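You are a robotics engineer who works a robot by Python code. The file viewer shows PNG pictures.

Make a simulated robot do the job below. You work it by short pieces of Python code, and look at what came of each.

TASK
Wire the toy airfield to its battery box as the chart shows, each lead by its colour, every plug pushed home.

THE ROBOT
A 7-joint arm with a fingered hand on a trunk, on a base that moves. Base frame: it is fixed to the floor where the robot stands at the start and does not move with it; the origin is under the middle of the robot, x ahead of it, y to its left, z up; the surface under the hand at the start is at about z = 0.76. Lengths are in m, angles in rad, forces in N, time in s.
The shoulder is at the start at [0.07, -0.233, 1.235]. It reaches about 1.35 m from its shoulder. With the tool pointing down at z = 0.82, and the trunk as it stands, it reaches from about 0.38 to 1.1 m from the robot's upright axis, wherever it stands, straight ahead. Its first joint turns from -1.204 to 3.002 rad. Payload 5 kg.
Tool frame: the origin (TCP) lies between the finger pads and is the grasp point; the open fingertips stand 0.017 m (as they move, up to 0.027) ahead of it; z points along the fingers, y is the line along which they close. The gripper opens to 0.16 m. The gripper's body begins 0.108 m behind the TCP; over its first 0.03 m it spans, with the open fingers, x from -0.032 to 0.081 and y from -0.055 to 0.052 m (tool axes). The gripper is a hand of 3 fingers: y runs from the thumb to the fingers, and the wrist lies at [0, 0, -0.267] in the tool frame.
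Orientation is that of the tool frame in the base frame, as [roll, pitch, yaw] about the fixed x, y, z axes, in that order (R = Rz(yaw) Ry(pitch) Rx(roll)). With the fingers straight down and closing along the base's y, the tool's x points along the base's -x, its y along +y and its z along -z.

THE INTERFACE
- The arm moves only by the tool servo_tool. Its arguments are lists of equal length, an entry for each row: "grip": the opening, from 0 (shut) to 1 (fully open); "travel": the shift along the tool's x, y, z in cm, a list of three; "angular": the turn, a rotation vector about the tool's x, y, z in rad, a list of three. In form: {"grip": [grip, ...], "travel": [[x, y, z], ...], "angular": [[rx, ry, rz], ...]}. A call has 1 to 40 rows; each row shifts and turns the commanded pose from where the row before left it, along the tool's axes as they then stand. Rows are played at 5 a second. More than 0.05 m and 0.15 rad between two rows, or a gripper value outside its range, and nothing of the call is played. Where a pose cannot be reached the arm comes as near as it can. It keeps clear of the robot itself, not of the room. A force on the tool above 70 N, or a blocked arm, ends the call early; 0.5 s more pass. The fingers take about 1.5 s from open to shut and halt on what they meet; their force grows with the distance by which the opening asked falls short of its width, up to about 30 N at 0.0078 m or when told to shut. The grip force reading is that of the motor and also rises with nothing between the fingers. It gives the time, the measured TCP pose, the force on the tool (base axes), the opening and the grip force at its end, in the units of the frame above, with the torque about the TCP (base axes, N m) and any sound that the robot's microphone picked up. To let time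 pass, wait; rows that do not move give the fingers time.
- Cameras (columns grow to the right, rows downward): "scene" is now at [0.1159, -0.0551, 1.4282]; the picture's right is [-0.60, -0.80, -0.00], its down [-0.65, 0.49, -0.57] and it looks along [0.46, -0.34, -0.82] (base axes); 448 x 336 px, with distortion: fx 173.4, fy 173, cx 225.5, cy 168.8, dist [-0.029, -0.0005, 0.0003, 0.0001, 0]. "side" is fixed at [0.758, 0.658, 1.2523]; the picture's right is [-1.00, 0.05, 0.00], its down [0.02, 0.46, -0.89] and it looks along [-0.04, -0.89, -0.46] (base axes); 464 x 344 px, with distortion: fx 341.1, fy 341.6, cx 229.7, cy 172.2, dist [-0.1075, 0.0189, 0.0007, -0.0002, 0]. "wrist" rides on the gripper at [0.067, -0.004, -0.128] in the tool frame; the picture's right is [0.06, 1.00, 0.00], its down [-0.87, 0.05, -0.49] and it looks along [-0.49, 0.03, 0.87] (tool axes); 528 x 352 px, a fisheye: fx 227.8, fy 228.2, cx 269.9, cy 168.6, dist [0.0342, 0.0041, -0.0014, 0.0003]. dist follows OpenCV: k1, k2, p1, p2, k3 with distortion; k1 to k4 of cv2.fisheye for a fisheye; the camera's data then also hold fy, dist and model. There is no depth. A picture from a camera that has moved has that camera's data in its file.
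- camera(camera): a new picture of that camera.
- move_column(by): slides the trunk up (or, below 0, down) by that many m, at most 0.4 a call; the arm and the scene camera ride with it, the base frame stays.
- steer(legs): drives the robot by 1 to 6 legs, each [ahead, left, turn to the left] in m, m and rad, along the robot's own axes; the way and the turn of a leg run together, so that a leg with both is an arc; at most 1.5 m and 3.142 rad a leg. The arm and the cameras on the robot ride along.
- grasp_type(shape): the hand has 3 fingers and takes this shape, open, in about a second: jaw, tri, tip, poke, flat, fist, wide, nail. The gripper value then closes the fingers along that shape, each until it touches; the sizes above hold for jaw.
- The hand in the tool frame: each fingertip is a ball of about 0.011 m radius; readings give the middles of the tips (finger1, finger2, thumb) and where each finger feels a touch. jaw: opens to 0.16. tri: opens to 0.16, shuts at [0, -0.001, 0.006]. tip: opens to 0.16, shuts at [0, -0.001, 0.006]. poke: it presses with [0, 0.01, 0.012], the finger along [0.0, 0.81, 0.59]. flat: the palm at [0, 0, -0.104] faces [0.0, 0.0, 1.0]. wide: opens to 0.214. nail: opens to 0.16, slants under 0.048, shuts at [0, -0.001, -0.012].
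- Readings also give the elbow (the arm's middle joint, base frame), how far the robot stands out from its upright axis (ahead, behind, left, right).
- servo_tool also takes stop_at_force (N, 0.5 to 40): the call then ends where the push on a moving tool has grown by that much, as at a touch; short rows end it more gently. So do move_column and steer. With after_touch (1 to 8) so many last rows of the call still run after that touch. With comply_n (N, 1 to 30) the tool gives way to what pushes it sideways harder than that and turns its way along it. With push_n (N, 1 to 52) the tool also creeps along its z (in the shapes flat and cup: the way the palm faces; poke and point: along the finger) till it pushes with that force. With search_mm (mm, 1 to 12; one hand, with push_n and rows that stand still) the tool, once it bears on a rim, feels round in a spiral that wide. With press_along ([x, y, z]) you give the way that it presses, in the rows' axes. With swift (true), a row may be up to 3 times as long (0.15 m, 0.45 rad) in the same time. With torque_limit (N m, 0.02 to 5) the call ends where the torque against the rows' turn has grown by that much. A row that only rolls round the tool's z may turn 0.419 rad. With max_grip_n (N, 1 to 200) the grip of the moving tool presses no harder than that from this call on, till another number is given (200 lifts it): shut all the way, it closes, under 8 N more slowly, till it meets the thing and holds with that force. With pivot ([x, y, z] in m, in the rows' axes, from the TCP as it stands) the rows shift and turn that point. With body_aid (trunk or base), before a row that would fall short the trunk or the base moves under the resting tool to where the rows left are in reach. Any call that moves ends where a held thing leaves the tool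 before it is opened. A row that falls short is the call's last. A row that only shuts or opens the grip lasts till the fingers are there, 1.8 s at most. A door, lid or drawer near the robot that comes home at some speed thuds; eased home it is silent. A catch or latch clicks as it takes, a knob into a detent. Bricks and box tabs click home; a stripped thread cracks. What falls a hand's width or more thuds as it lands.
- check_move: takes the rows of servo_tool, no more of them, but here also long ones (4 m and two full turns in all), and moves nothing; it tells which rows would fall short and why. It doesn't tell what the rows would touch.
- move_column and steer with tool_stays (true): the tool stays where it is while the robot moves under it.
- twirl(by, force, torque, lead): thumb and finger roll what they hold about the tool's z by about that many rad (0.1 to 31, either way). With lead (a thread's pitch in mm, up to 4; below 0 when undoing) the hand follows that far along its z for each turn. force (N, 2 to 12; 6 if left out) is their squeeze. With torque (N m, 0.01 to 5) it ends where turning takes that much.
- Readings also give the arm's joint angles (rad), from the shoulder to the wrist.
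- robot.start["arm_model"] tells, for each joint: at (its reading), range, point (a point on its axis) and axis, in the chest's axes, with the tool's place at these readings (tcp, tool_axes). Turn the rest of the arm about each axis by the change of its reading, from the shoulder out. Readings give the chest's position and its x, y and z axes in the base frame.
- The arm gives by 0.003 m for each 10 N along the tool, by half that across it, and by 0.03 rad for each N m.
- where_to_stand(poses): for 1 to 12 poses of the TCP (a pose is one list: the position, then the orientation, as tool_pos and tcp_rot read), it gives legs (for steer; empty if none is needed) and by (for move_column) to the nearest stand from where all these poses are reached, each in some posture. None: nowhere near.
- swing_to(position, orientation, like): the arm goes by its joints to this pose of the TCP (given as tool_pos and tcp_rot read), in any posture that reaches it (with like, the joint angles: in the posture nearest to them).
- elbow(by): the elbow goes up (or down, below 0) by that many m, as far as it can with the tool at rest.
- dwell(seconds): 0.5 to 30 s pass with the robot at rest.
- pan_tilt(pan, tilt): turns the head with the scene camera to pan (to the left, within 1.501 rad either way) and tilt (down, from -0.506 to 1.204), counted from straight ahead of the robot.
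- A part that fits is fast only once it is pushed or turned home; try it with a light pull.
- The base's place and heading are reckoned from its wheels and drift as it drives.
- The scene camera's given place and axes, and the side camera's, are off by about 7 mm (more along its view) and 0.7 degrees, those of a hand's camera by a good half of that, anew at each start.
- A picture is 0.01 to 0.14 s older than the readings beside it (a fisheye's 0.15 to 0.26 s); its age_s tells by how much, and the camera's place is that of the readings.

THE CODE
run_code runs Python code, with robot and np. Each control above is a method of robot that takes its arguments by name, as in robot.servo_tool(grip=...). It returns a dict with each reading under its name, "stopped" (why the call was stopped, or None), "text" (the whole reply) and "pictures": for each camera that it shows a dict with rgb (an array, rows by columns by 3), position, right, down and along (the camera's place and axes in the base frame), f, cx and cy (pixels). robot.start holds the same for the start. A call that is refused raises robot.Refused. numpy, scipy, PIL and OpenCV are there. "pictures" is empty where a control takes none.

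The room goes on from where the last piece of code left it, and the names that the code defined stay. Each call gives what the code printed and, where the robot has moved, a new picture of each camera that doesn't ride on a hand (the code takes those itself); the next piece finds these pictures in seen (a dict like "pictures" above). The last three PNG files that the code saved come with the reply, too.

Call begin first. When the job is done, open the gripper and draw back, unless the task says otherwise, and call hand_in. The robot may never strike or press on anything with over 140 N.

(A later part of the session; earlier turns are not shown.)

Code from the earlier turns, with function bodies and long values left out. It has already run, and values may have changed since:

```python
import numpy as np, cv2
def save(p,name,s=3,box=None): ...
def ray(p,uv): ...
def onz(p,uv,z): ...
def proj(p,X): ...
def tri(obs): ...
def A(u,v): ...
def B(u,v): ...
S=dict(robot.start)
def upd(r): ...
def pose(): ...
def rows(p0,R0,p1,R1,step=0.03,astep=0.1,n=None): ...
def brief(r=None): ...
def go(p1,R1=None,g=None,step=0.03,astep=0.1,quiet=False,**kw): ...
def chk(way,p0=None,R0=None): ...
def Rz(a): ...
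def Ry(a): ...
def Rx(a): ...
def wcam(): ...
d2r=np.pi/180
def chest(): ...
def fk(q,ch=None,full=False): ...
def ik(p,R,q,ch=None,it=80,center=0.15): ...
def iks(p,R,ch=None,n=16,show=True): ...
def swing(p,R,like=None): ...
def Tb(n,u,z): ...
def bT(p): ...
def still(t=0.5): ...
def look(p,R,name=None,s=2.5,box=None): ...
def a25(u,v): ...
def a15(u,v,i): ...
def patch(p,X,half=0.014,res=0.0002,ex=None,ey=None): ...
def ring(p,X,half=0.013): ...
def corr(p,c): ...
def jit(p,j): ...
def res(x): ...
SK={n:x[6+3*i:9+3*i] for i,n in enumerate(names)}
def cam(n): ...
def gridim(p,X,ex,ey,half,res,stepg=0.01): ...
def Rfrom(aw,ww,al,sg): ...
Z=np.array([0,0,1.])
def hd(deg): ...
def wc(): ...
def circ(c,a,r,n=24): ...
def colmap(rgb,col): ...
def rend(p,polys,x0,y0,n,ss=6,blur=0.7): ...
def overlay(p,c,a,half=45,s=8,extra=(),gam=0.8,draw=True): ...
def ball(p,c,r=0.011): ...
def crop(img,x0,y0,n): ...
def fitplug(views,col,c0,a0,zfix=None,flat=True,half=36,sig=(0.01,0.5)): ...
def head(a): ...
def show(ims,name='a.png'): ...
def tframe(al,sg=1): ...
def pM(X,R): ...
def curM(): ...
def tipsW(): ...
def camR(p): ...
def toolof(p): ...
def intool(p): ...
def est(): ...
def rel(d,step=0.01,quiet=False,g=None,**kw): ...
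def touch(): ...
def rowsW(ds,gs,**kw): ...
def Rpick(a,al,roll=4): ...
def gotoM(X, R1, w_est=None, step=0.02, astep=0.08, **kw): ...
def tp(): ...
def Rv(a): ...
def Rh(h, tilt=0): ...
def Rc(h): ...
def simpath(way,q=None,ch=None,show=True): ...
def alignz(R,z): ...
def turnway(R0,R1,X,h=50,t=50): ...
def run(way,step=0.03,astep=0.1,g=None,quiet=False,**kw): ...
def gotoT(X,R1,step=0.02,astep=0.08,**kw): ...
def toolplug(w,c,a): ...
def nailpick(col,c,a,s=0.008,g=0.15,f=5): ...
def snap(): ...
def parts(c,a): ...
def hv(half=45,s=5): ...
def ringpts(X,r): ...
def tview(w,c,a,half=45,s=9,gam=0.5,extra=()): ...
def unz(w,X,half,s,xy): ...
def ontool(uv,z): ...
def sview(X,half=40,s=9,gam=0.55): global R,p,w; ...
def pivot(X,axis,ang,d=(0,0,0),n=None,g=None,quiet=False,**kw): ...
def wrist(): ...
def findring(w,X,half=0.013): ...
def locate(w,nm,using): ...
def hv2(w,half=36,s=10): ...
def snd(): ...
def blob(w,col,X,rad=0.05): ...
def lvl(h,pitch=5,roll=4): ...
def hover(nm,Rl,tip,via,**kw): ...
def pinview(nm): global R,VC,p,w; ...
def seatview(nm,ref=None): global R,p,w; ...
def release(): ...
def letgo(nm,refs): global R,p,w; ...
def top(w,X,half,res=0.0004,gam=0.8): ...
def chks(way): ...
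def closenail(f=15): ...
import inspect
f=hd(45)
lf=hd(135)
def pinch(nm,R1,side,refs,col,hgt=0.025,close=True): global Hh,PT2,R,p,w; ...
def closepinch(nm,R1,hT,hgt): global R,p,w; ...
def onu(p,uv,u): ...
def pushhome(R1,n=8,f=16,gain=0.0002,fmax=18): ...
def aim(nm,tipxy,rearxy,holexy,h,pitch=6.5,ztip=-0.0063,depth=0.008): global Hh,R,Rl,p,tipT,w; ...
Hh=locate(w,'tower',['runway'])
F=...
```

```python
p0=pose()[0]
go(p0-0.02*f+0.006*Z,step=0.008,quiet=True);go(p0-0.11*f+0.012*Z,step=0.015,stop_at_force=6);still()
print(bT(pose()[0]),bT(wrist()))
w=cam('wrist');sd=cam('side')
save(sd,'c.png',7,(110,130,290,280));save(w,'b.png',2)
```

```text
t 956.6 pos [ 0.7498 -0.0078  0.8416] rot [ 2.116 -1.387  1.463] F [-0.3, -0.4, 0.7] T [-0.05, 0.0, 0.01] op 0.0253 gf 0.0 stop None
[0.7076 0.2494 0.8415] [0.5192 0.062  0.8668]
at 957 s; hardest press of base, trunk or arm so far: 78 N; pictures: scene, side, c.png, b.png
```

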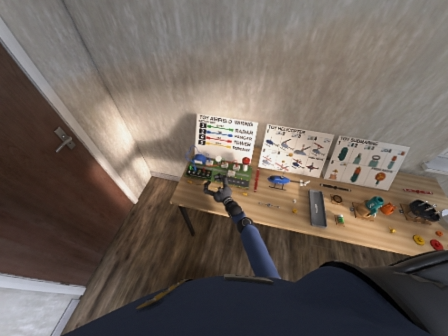

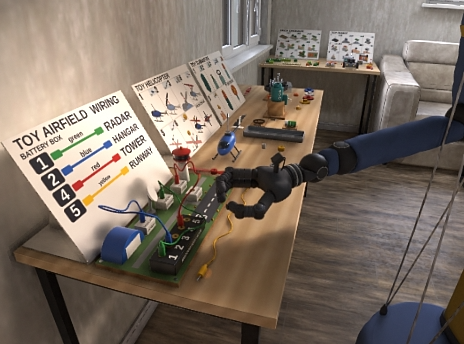

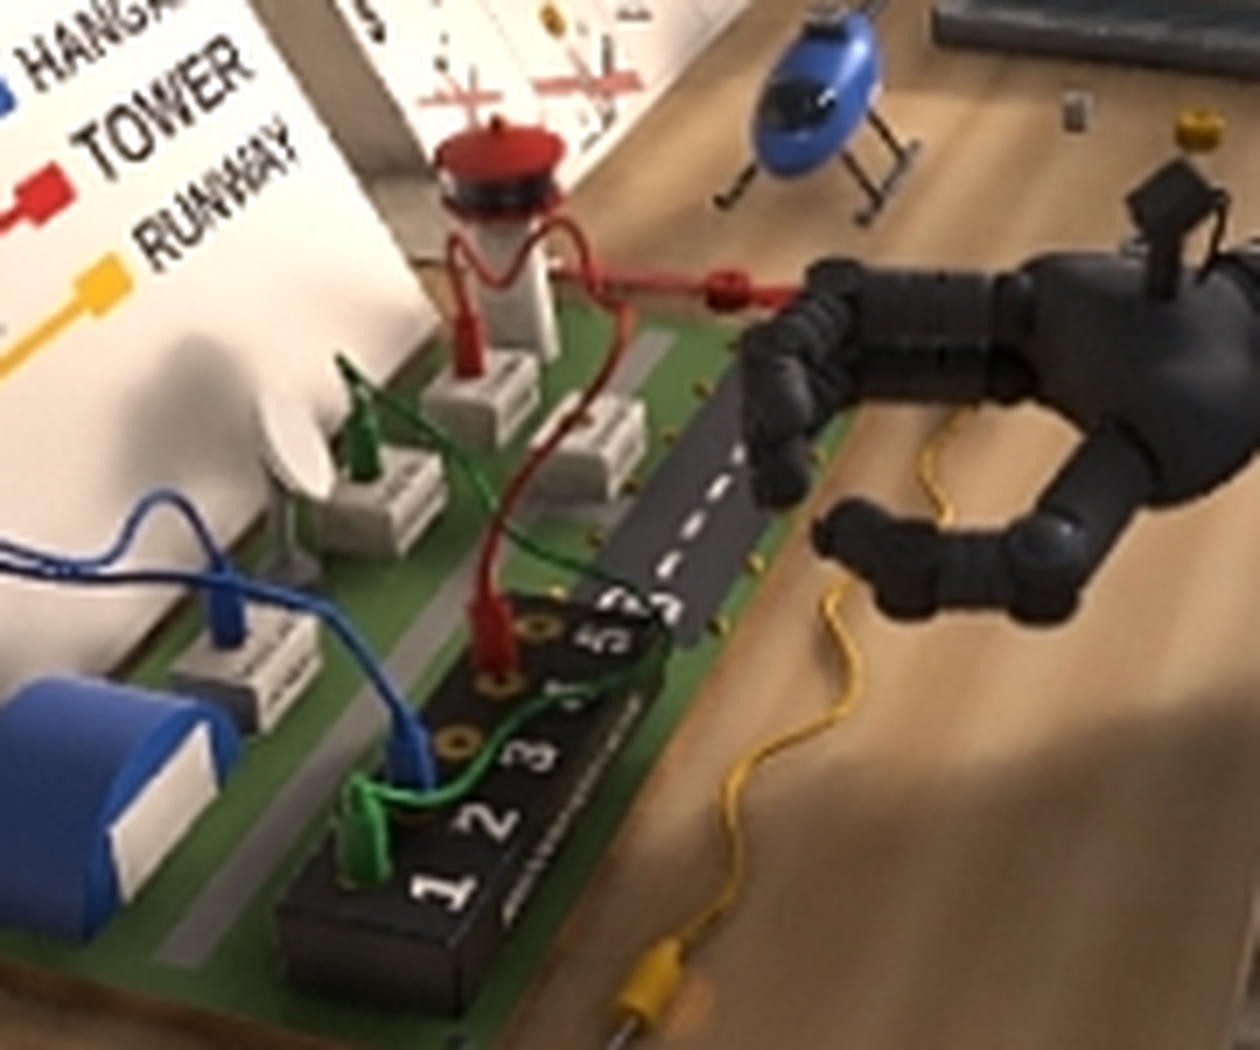

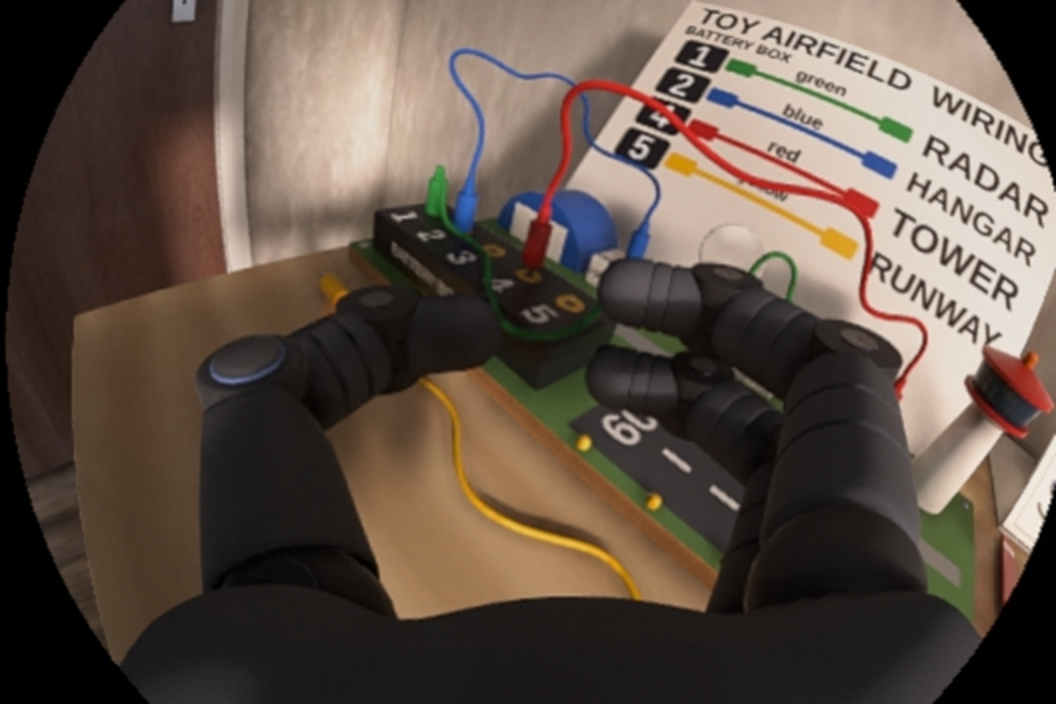

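```python
def ray(p,uv):
    z=p['position'][2]-0.05;d=onz(p,uv,z)-np.array(p['position']);return d/np.linalg.norm(d)
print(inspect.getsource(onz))
def cable3d(sd,w,spts,wpts,lo=0.35,hi=0.85):
    wp=np.array(wpts,float);W=np.concatenate([np.linspace(wp[i],wp[i+1],20) for i in range(len(wp)-1)])
    out=[]
    for s in spts:
        d=ray(sd,s);P=np.array(sd['position'])+np.linspace(lo,hi,500)[:,None]*d
        q=proj(w,P);D=np.linalg.norm(q[:,None]-W[None],axis=2).min(1)
        loc=[i for i in range(1,499) if D[i]<=D[i-1] and D[i]<=D[i+1] and D[i]<4]
        print(np.round(s,1),[np.round(bT(P[i]),3).tolist() for i in loc])
sp=[(110+x/7,130+y/7) for x,y in [(488,570),(505,505),(540,460),(580,410),(615,355),(626,315),(600,290),(585,245),(560,222),(525,250),(495,285),(458,238)]]
wp=[(x/2,y/2) for x,y in [(543,215),(552,185),(566,155),(566,115),(578,90),(600,84),(635,93),(670,115),(705,150),(740,178),(790,189),(840,198),(862,215),(868,250),(865,290),(875,312),(910,320),(924,340),(912,368),(900,385)]]
cable3d(sd,w,sp,wp)
```

```text
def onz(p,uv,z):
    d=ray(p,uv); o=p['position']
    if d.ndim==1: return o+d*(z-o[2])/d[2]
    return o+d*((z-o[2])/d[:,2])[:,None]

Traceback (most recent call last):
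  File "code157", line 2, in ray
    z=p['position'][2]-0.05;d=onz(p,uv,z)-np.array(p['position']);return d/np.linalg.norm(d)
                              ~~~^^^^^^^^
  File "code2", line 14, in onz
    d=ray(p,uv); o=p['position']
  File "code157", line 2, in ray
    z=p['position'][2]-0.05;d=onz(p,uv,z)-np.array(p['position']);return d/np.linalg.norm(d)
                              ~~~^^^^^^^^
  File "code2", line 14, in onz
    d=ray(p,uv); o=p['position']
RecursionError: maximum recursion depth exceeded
at 957 s; hardest press of base, trunk or arm so far: 78 N; pictures: none, as the robot has not moved
```

```python
import linecache
found=[]
for k in list(linecache.cache.keys()):
    if k.startswith('code') and k!='code157':
        L=linecache.getlines(k)
        for i,l in enumerate(L):
            if l.startswith('def ray('):
                j=i+1
                while j<len(L) and (L[j].startswith(' ') or not L[j].strip()): j+=1
                found.append((k,''.join(L[i:j])))
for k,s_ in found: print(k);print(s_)
```

```text
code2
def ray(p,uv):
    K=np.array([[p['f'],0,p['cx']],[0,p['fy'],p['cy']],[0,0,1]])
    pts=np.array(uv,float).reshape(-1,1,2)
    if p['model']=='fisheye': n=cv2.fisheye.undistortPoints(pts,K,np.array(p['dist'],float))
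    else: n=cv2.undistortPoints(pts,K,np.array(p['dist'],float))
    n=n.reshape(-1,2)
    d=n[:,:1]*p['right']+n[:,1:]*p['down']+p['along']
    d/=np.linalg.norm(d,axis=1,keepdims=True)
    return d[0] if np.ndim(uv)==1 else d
at 957 s; hardest press of base, trunk or arm so far: 78 N; pictures: none, as the robot has not moved
```

```python
exec(found[-1][1],globals())
cable3d(sd,w,sp,wp)
print(bT(onz(sd,(110+497/7,130+683/7),0.802)))
```

```text
[179.7 211.4] [[0.774, 0.321, 0.84]]
[182.1 202.1] [[0.77, 0.314, 0.86]]
[187.1 195.7] [[0.762, 0.304, 0.872]]
[192.9 188.6] [[0.752, 0.296, 0.887]]
[197.9 180.7] [[0.742, 0.289, 0.904]]
[199.4 175. ] [[0.742, 0.278, 0.913]]
[195.7 171.4] [[0.759, 0.259, 0.909], [0.763, 0.25, 0.904], [0.766, 0.244, 0.901]]
[193.6 165. ] [[0.784, 0.213, 0.9]]
[190.  161.7] [[0.797, 0.204, 0.903], [0.806, 0.183, 0.892]]
[185.  165.7] [[0.804, 0.218, 0.898]]
[180.7 170.7] [[0.807, 0.237, 0.893]]
[175.4 164. ] [[0.83, 0.215, 0.897]]
[0.7714 0.3272 0.802 ]
at 957 s; hardest press of base, trunk or arm so far: 78 N; pictures: none, as the robot has not moved
```

```python
R1=Rc(-120)
way=[(Tb(.675,.24,.86),pose()[1]),(Tb(.67,.29,.95),pose()[1])]+turnway(pose()[1],R1,Tb(.67,.30,.955))
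ck=chks(way+[(SK['s4']+0.15*Z,R1),(SK['s4']+0.02*Z,R1)]);print(ck);assert 'every row' in ck[1]
run(way)
upd(robot.grasp_type(shape='tip'))
rowsW([[0,0,0]]*6,[0.22]*6);tp()
go(SK['s4']+0.15*Z-R1@np.array([0.0082,0.002,0.0055]),R1,quiet=True);still()
save(cam('side'),'b.png',7,(110,130,290,280));save(cam('wrist'),'c.png',2)
```

```text
(25, 'every row is in reach')
t 970.3 pos [0.7294 0.0534 0.9542] rot [-3.139 -0.005 -2.446] F [-0.4, 0.0, 0.2] T [0.04, 0.02, 0.01] op 0.0254 gf 0.0 stop None
[1.312, 0.271, -1.606, 1.566, -1.468, -0.251, 0.59] [ 0.68 -0.12  1.37]
t 975.0 pos [0.7294 0.0533 0.9543] rot [-3.139 -0.003 -2.446] F [-0.3, 0.2, -0.1] T [0.01, -0.01, -0.01] op 0.037 gf 0.0 stop None
[[0.0149, 0.0283, 0.0074], [-0.0146, 0.0281, 0.0062], [0.0004, -0.03, 0.0045]] no touch
at 977 s; hardest press of base, trunk or arm so far: 78 N; pictures: scene, side, b.png, c.png
```

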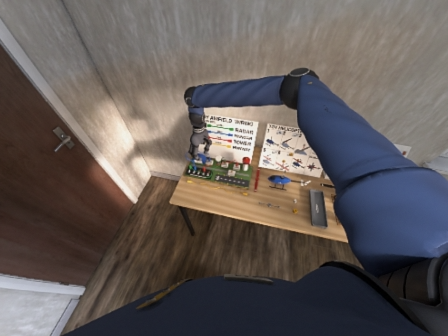

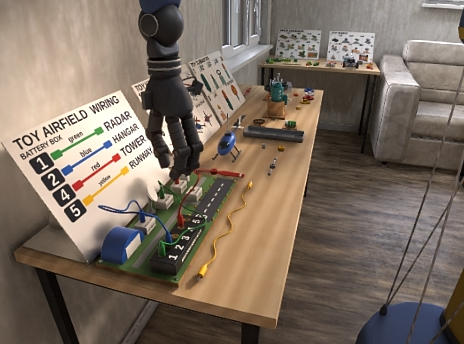

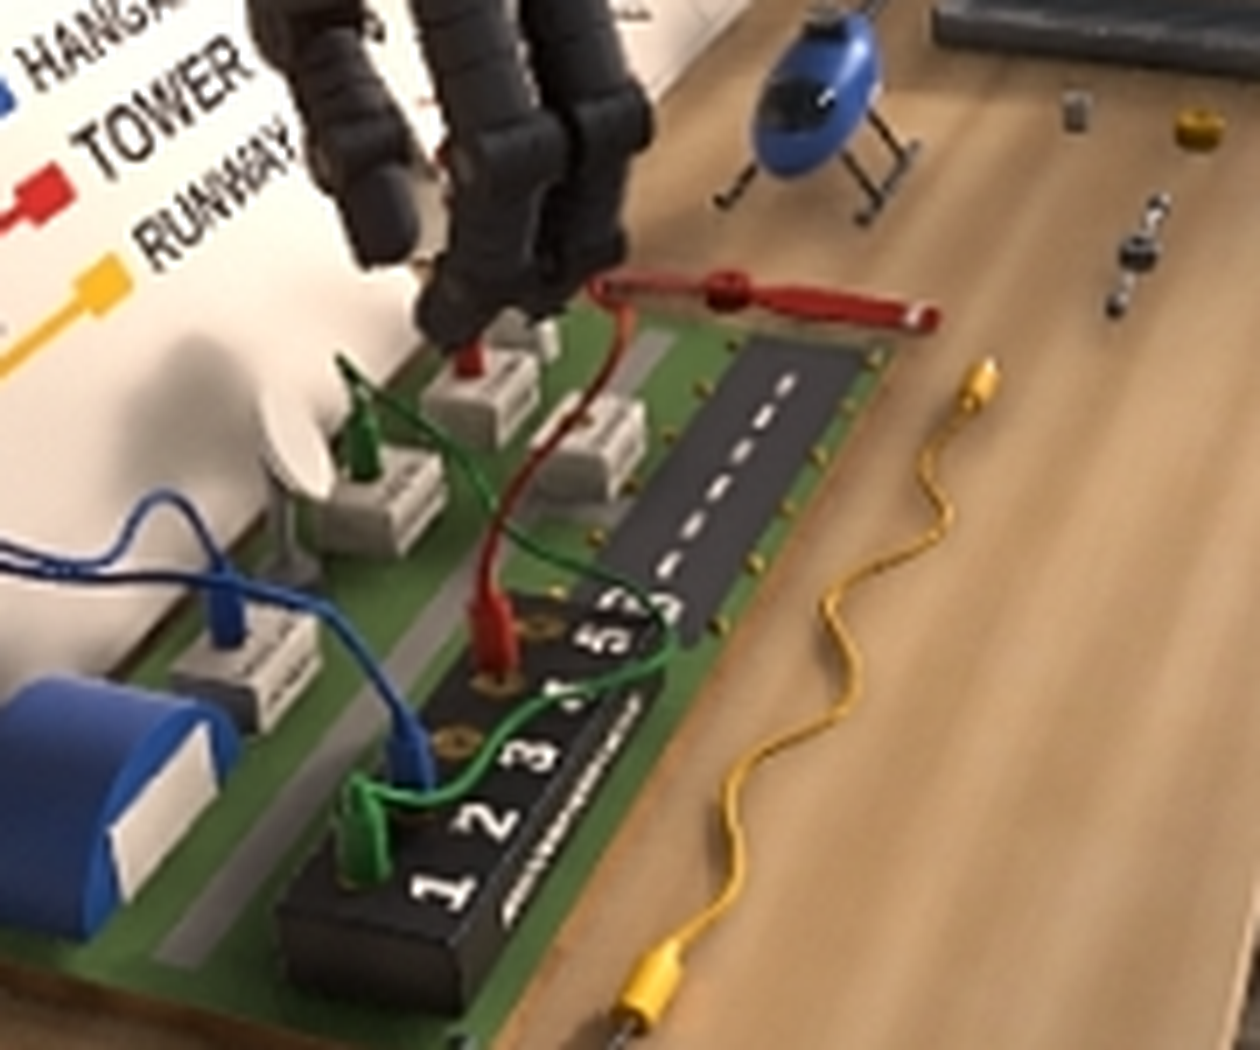

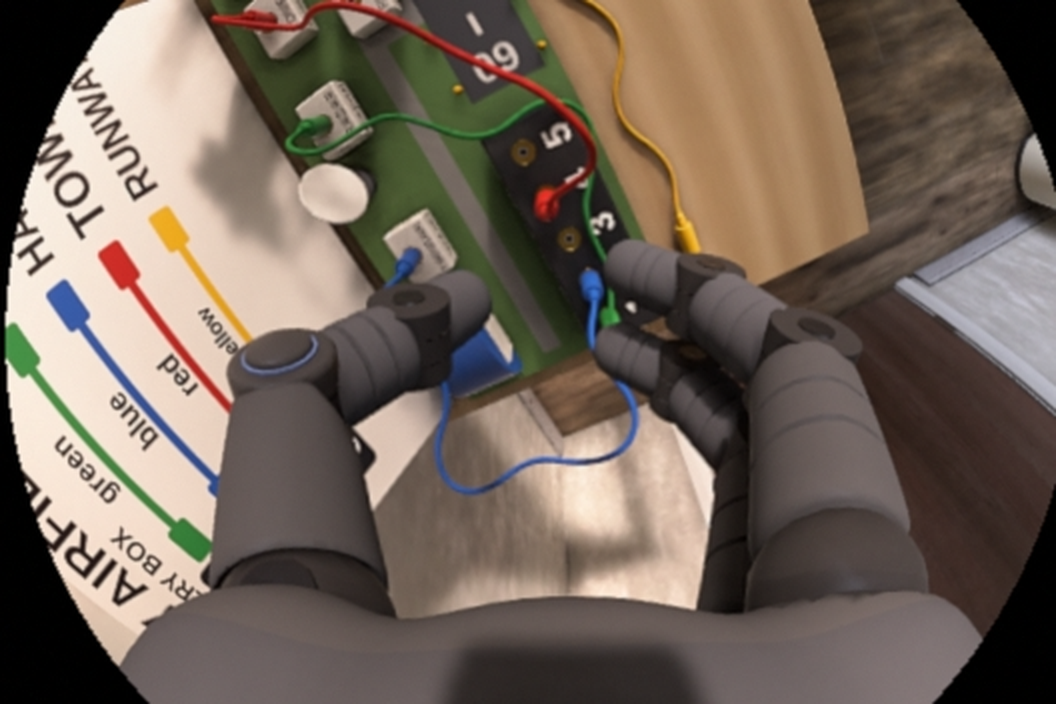

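```python
R1=Rc(-132)
go(SK['s4']+0.15*Z-R1@np.array([0.0082,0.002,0.0055]),R1,quiet=True)
hT=pinch('s4',R1,1,['s3','s5'],'red',0.028,close=False)
save(cam('side'),'b.png',7,(110,130,290,280));save(w,'c.png',2)
```

```text
offset mm [-0.9  2.3  0. ] 2
offset mm [0.3 1.1 0. ] 2
[[0.0149, 0.0237, 0.0072], [-0.0145, 0.0234, 0.007], [-0.0002, -0.0256, 0.0049]] no touch
offset mm [-0.7  1.8  0. ] 2
axis in tool [0.009  0.0016 0.0057]
at 985 s; hardest press of base, trunk or arm so far: 78 N; pictures: scene, side, a.png, b.png, c.png
```

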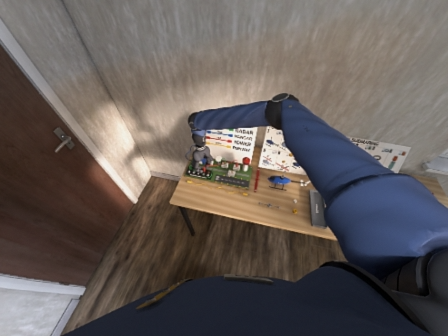

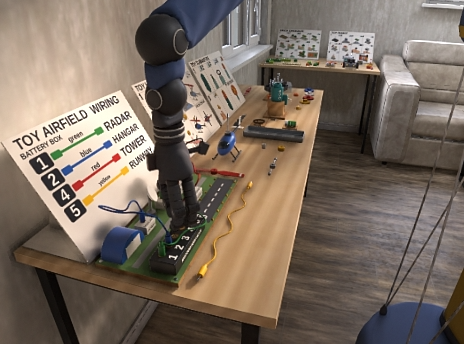

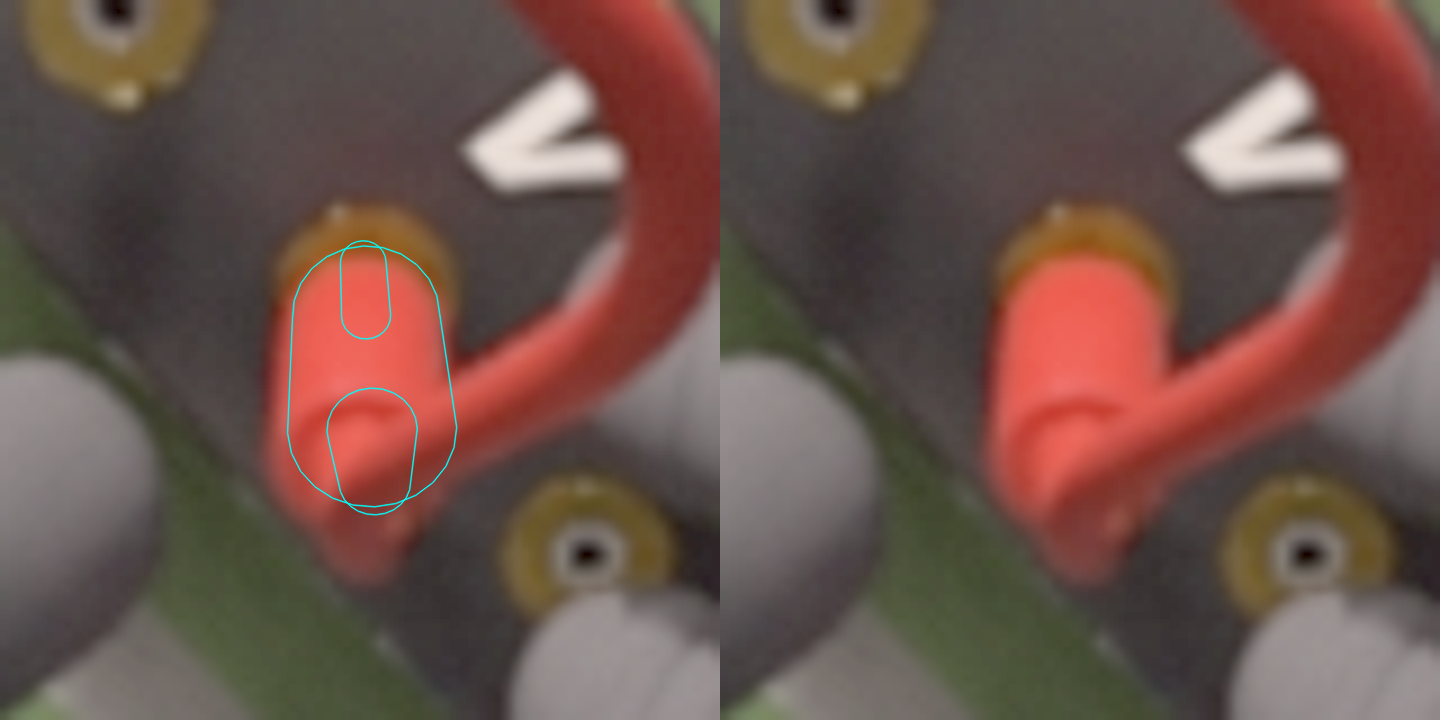

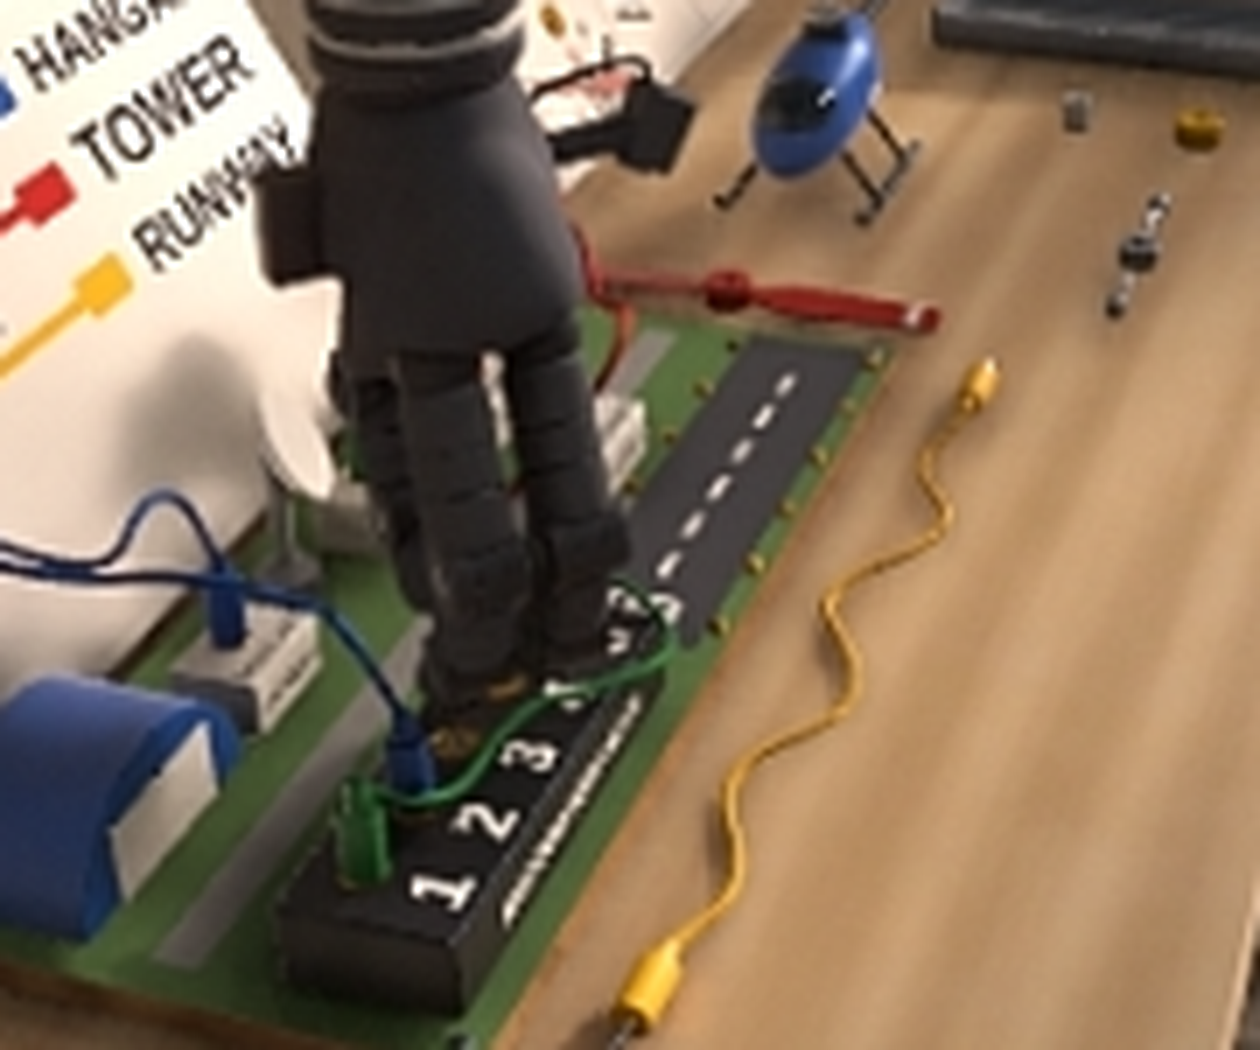

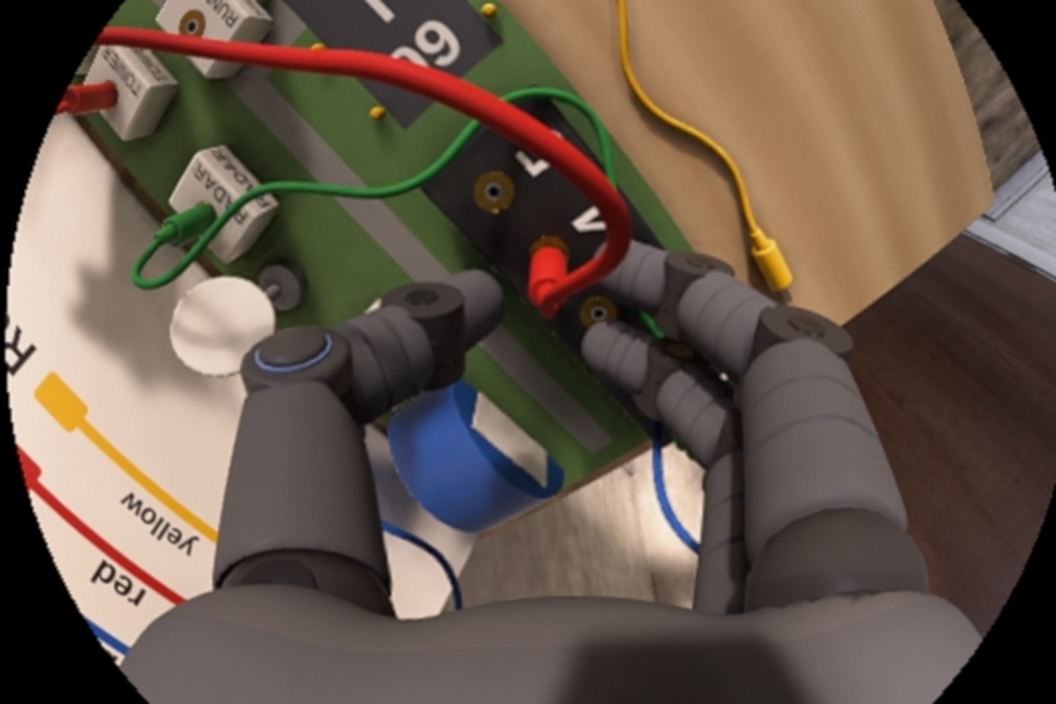

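```python
hT[0]-=0.0008
i1=closepinch('s4',R1,hT,0.028)
rowsW([R1@np.array([0,-0.0003,0])]*3+[[0,0,0]]*3,[0]*6,max_grip_n=20);tp();print(R1.T@np.array(S['mean force']))
w,p,R=est();Hh=locate(w,'s4',['s3','s5']);print(toolplug(w,Hh+0.028*Z,-Z)[0]);i2=overlay(w,Hh+0.019*Z,-Z,half=40,s=9,gam=0.55,draw=True)
show([i1,i2])
```

```text
t 987.3 pos [0.8503 0.0394 0.8347] rot [-3.141 -0.002 -2.652] F [-0.7, -0.4, -1.1] T [0.0, 0.0, 0.01] op 0.0113 gf 4.8 stop None
[[0.0154, 0.0155, 0.0063], [-0.0158, 0.012, 0.0045], [-0.0002, -0.0135, 0.0025]] [[0.0112, 0.0065, 0.0063], None, [0.0043, -0.0056, 0.0023]]
[-0.046  -0.1264 -0.1   ]
axis in tool [0.009  0.0015 0.0058]
t 988.9 pos [0.8505 0.0395 0.8335] rot [ 3.14  -0.003 -2.652] F [-2.7, 0.7, 0.4] T [0.04, 0.04, -0.04] op 0.0074 gf 20.3 stop None
[[0.0154, 0.0155, 0.0063], [-0.0157, 0.0028, 0.0023], [0.0006, -0.0103, 0.0016]] [[0.0113, 0.0086, 0.0067], None, [0.0028, -0.0031, 0.0031]]
[1.0461 1.0999 0.2   ]
offset mm [-1.   1.7  0. ] 2
[0.0085 0.0025 0.0049]
at 989 s; hardest press of base, trunk or arm so far: 78 N; pictures: scene, side, a.png
```

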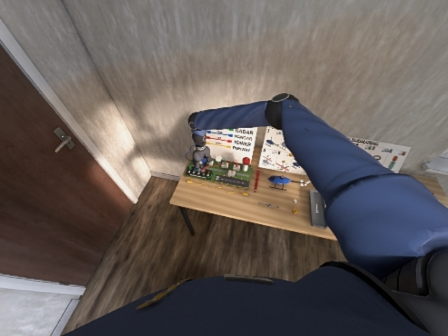

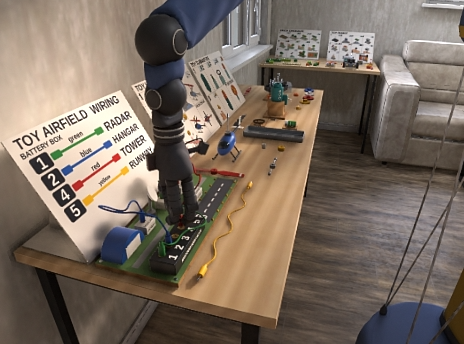

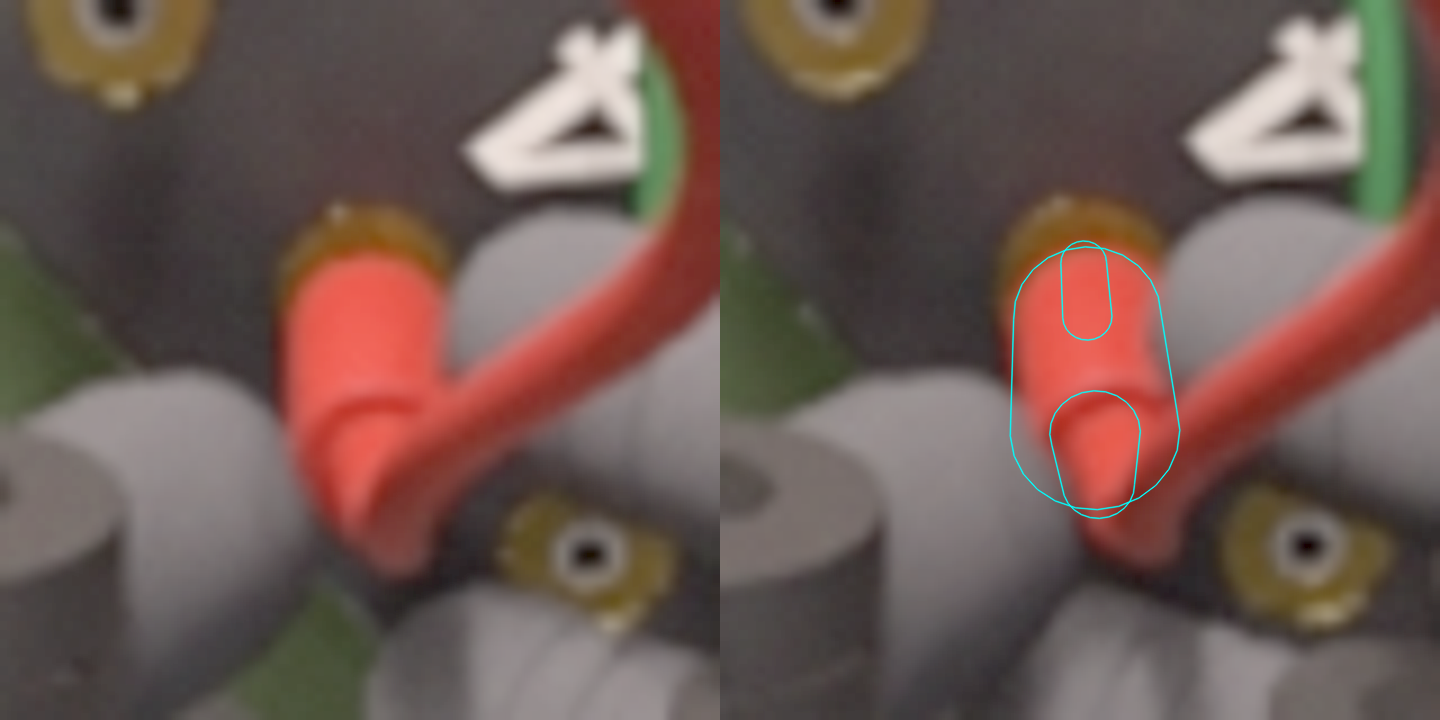

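```python
ok=pushhome(R1,n=9,f=22);print(ok);tp()
w,p,R=est();print(bT(p));Hh=locate(w,'s4',['s3','s5']);show([overlay(w,Hh+0.012*Z,-Z,half=40,s=9,gam=0.55,draw=d_) for d_ in (0,1)])
```

```text
t 990.0 pos [0.8508 0.0393 0.8332] rot [ 3.14  -0.003 -2.652] F [-1.1, -0.3, 3.1] T [0.05, 0.04, -0.03] op 0.0062 gf 22.4 stop None
   [ 1.0139  1.6717 -2.91  ] [] [[0.0111, 0.0088, 0.0059], None, [0.0024, -0.002, 0.0027]]
t 991.1 pos [0.8506 0.0396 0.8342] rot [ 3.14  -0.003 -2.652] F [-1.9, 1.1, 2.9] T [0.04, 0.09, -0.03] op 0.0057 gf 21.8 stop None
   [ 1.6139  1.6509 -3.91  ] [] [[0.0105, 0.0097, 0.0061], None, [0.0037, -0.0023, 0.0029]]
t 992.3 pos [0.8508 0.039  0.8329] rot [ 3.14  -0.003 -2.652] F [-1.4, 0.1, 8.8] T [0.02, 0.11, -0.01] op 0.0057 gf 22.3 stop None
   [ 1.23    0.9032 -8.97  ] [] [[0.011, 0.0092, 0.0054], None, [0.0036, -0.0028, 0.0022]]
t 993.4 pos [0.8506 0.0393 0.8325] rot [ 3.14  -0.003 -2.652] F [-1.7, -0.1, 8.4] T [0.04, 0.08, -0.01] op 0.0058 gf 22.0 stop None
   [ 0.9567  1.0976 -8.55  ] [] [[0.01, 0.0094, 0.0051], None, [0.0029, -0.003, 0.003]]
t 994.5 pos [0.8509 0.0394 0.8303] rot [ 3.139 -0.001 -2.652] F [-1.3, -0.6, 11.6] T [0.0, 0.11, -0.02] op 0.005 gf 22.6 stop None
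   [  2.1933   0.3055 -12.14  ] [] [[0.0108, 0.0079, 0.0049], None, [0.0036, -0.0026, 0.0037]]
t 995.6 pos [0.8505 0.0404 0.829 ] rot [ 3.14  -0.001 -2.652] F [-1.7, -2.0, 13.3] T [-0.04, 0.14, 0.0] op 0.005 gf 21.7 stop None
   [  2.5056  -0.7291 -13.85  ] [] [[0.0102, 0.0083, 0.0046], None, [0.0042, -0.0024, 0.0033]]
t 996.7 pos [0.85   0.0399 0.8261] rot [ 3.14   0.001 -2.652] F [-0.8, -1.2, 9.8] T [-0.01, 0.07, -0.01] op 0.0049 gf 22.0 stop None
   [ 1.4152 -0.063  -9.16  ] ['heard: snap'] [[0.011, 0.0088, 0.0052], None, [0.0035, -0.0033, 0.0028]]
t 997.6 pos [0.8497 0.04   0.8259] rot [ 3.14   0.001 -2.652] F [-0.2, -2.3, 11.3] T [0.0, 0.07, 0.0] op 0.0049 gf 22.5 stop None
   [  1.2096  -1.6786 -11.06  ] []
True
[[0.0146, 0.0145, 0.0049], [-0.0139, 0.0015, 0.0019], [-0.0006, -0.0108, 0.0045]] [[0.0109, 0.0079, 0.0046], None, [0.0037, -0.003, 0.0036]]
[0.7858 0.3281 0.8252]
offset mm [-0.5  0.1  0. ] 2
at 998 s; hardest press of base, trunk or arm so far: 78 N; pictures: scene, side, a.png
```

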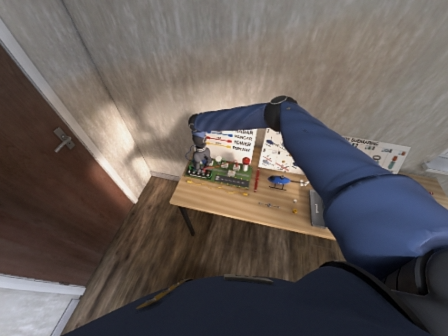

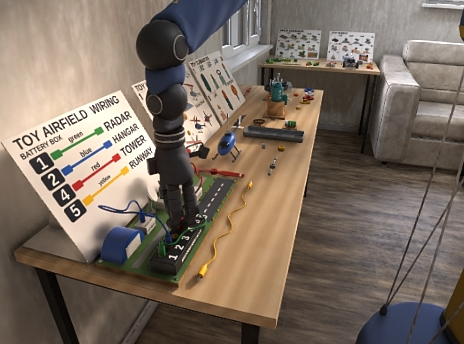

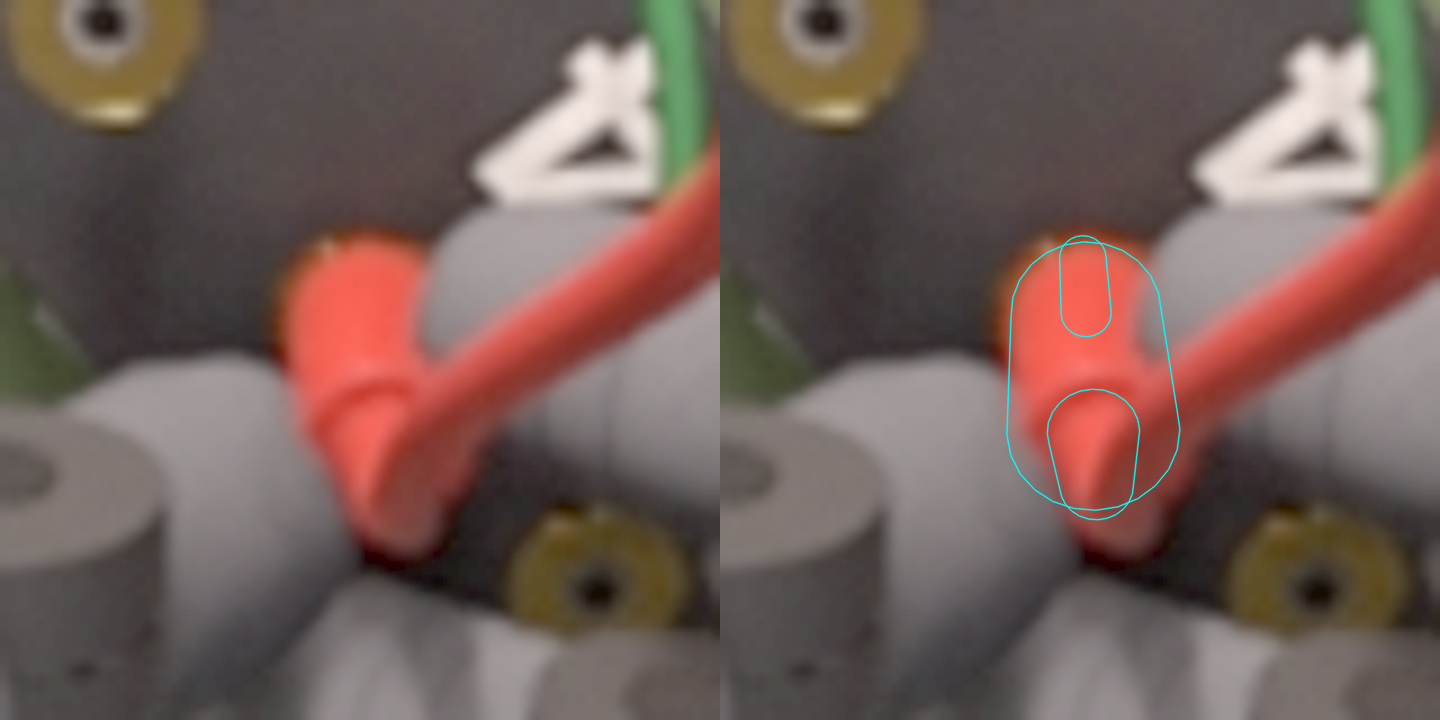

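```python
rowsW([0.001*Z]*2,[0]*2)
letgo('s4',['s3','s5'])
rowsW([[0,0,0]]*2,[0.22]*2)
rel(0.125*Z,step=0.015,stop_at_force=4)
R1=Rc(180)
run([(Tb(.68,.38,.95),Rc(-150)),(Tb(.69,.45,.92),R1)],g=0.5,quiet=True);still();TH_=np.array(S['fingertips'][2]);print(TH_)
X=Tb(.7185,.402,.815)
run([(X+0.04*Z-R1@TH_,R1),(X-R1@TH_,R1)],step=0.015,quiet=True);still()
w,p,R=est();print(bT(p+R@TH_))
c2,a2=blob(w,'yellow',Tb(.70,.405,.766),rad=0.025);c2,a2=fitplug([w],'yellow',c2,a2,zfix=0.766);print(bT(c2),head(a2))
save(w,'b.png',2);save(cam('side'),'c.png',7,(110,170,290,320))
```

```text
t 998.1 pos [0.8498 0.0399 0.8261] rot [ 3.14   0.001 -2.652] F [-0.7, -1.3, 8.5] T [-0.03, 0.03, -0.03] op 0.0051 gf 22.5 stop None
t 1000.2 pos [0.8484 0.0392 0.8252] rot [-3.141  0.    -2.653] F [-0.4, -0.4, -0.3] T [0.0, 0.02, -0.02] op 0.0272 gf 0.1 stop None
[[0.0148, 0.0239, 0.0061], [-0.0145, 0.0235, 0.0063], [-0.001, -0.0246, 0.0053]] no touch
[]
offset mm [-0.2  2.8  0. ] 1
t 1001.0 pos [0.8485 0.0391 0.8252] rot [-3.141  0.    -2.653] F [0.9, 0.5, 0.1] T [0.02, 0.03, 0.02] op 0.0349 gf 0.0 stop None
t 1006.5 pos [0.8479 0.0384 0.9496] rot [-3.141  0.    -2.653] F [0.1, 0.8, -0.6] T [-0.03, -0.02, 0.02] op 0.035 gf 0.0 stop None
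[-0.0003 -0.052   0.0052]
[0.717  0.4039 0.8161]
[0.6983 0.4048 0.766 ] 90.00946911370005
at 1012 s; hardest press of base, trunk or arm so far: 78 N; pictures: scene, side, a.png, b.png, c.png
```

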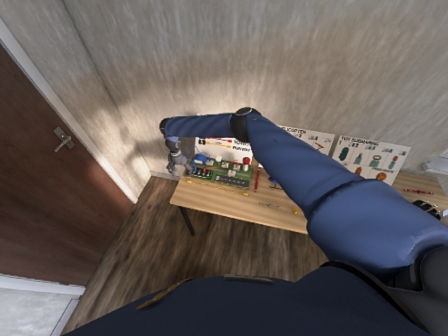

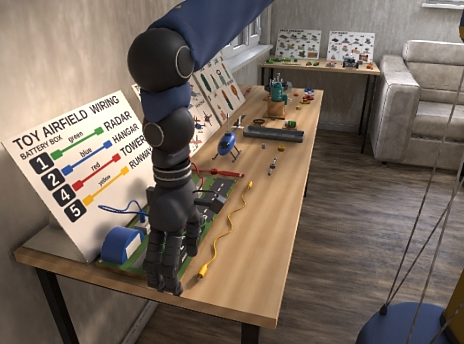

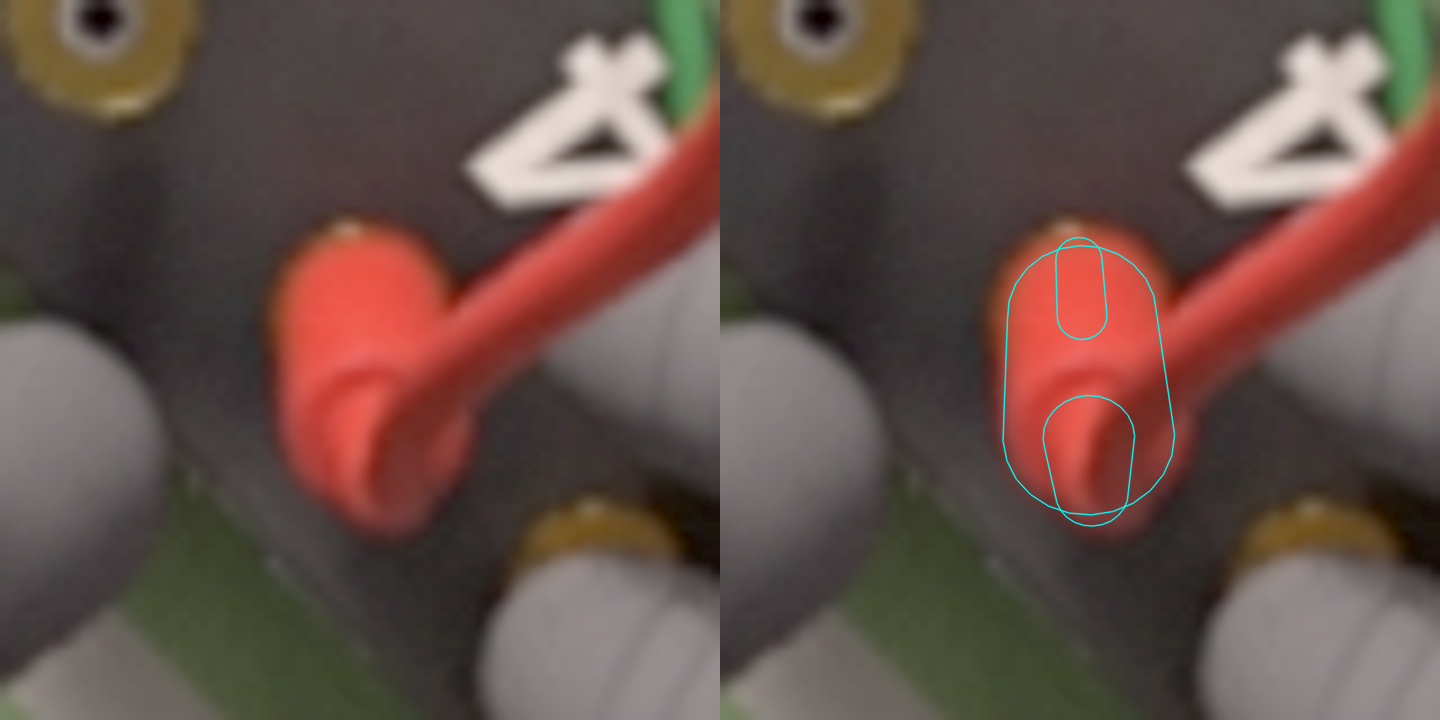

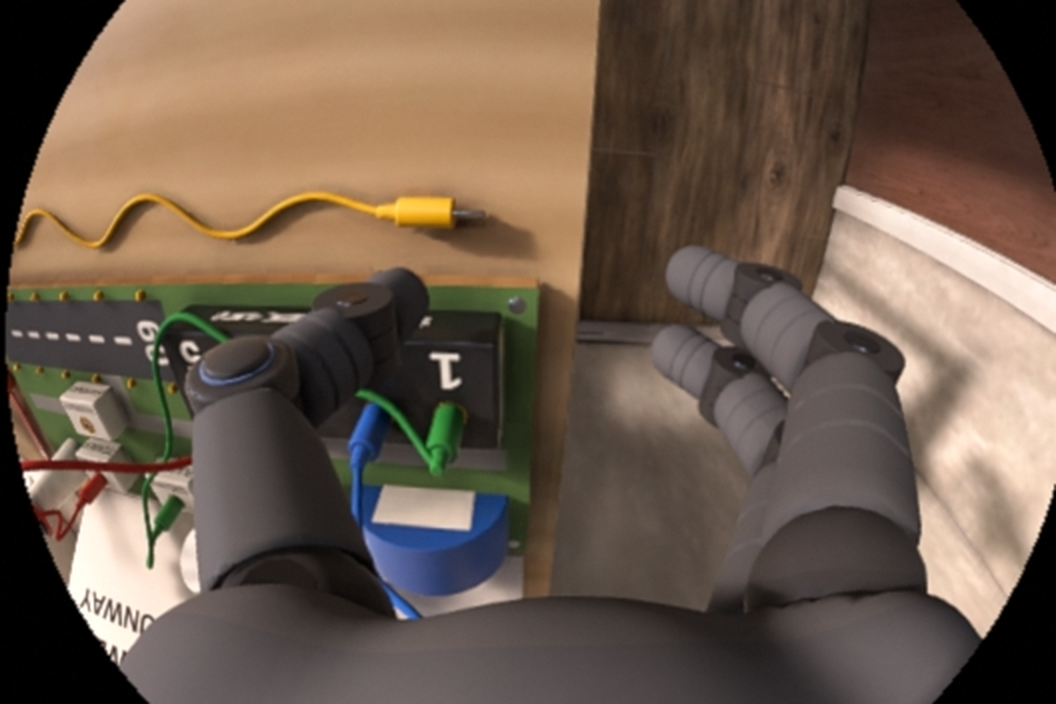

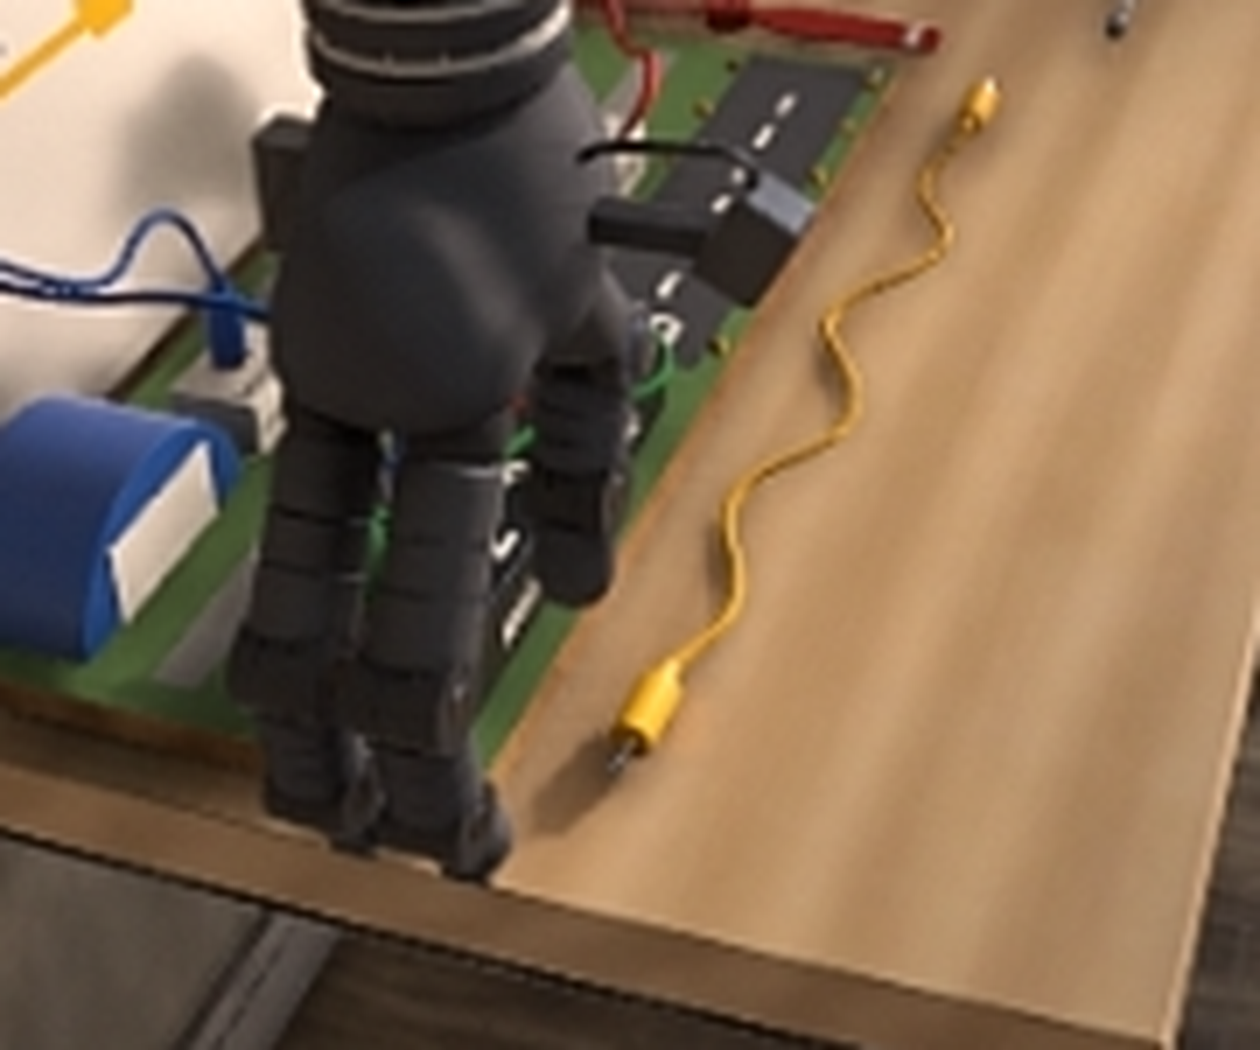

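```python
r=gotoT(Tb(.7165,.399,.7735)-R1@TH_,R1,step=0.004,stop_at_force=3);tp()
w,p,R=est();print(bT(p+R@TH_))
if (p+R@TH_)[2]<0.777:
    rel(-0.066*hd(0)-0.005*hd(90),step=0.004,stop_at_force=4);tp()
    rel(0.004*hd(0),quiet=True)
w,p,R=est();show([top(w,Tb(.67,.38,.766),0.09)]);save(w,'b.png',2)
```

```text
t 1014.9 pos [0.8276 0.1785 0.7779] rot [-3.137  0.003  2.794] F [0.3, 0.3, 0.4] T [-0.09, 0.04, 0.01] op 0.0793 gf 0.0 stop stopped in row 11: the force on the tool changed by as much as was asked; the commanded pose now lies on the row's line, as far along as the tool got
[[0.0147, 0.0501, 0.0061], [-0.0145, 0.0502, 0.0054], [-0.0003, -0.052, 0.0052]] [None, None, [0.0009, -0.0575, 0.0177]]
[0.7171 0.3988 0.7728]
t 1018.8 pos [0.7638 0.1959 0.7771] rot [-3.137  0.003  2.794] F [-0.4, -0.7, 0.9] T [-0.04, 0.02, 0.02] op 0.0793 gf 0.1 stop None
[[0.0147, 0.0501, 0.0061], [-0.0145, 0.0502, 0.0054], [-0.0003, -0.052, 0.0052]] [None, None, [0.0039, -0.0575, 0.0168]]
at 1019 s; hardest press of base, trunk or arm so far: 78 N; pictures: scene, side, a.png, b.png
```

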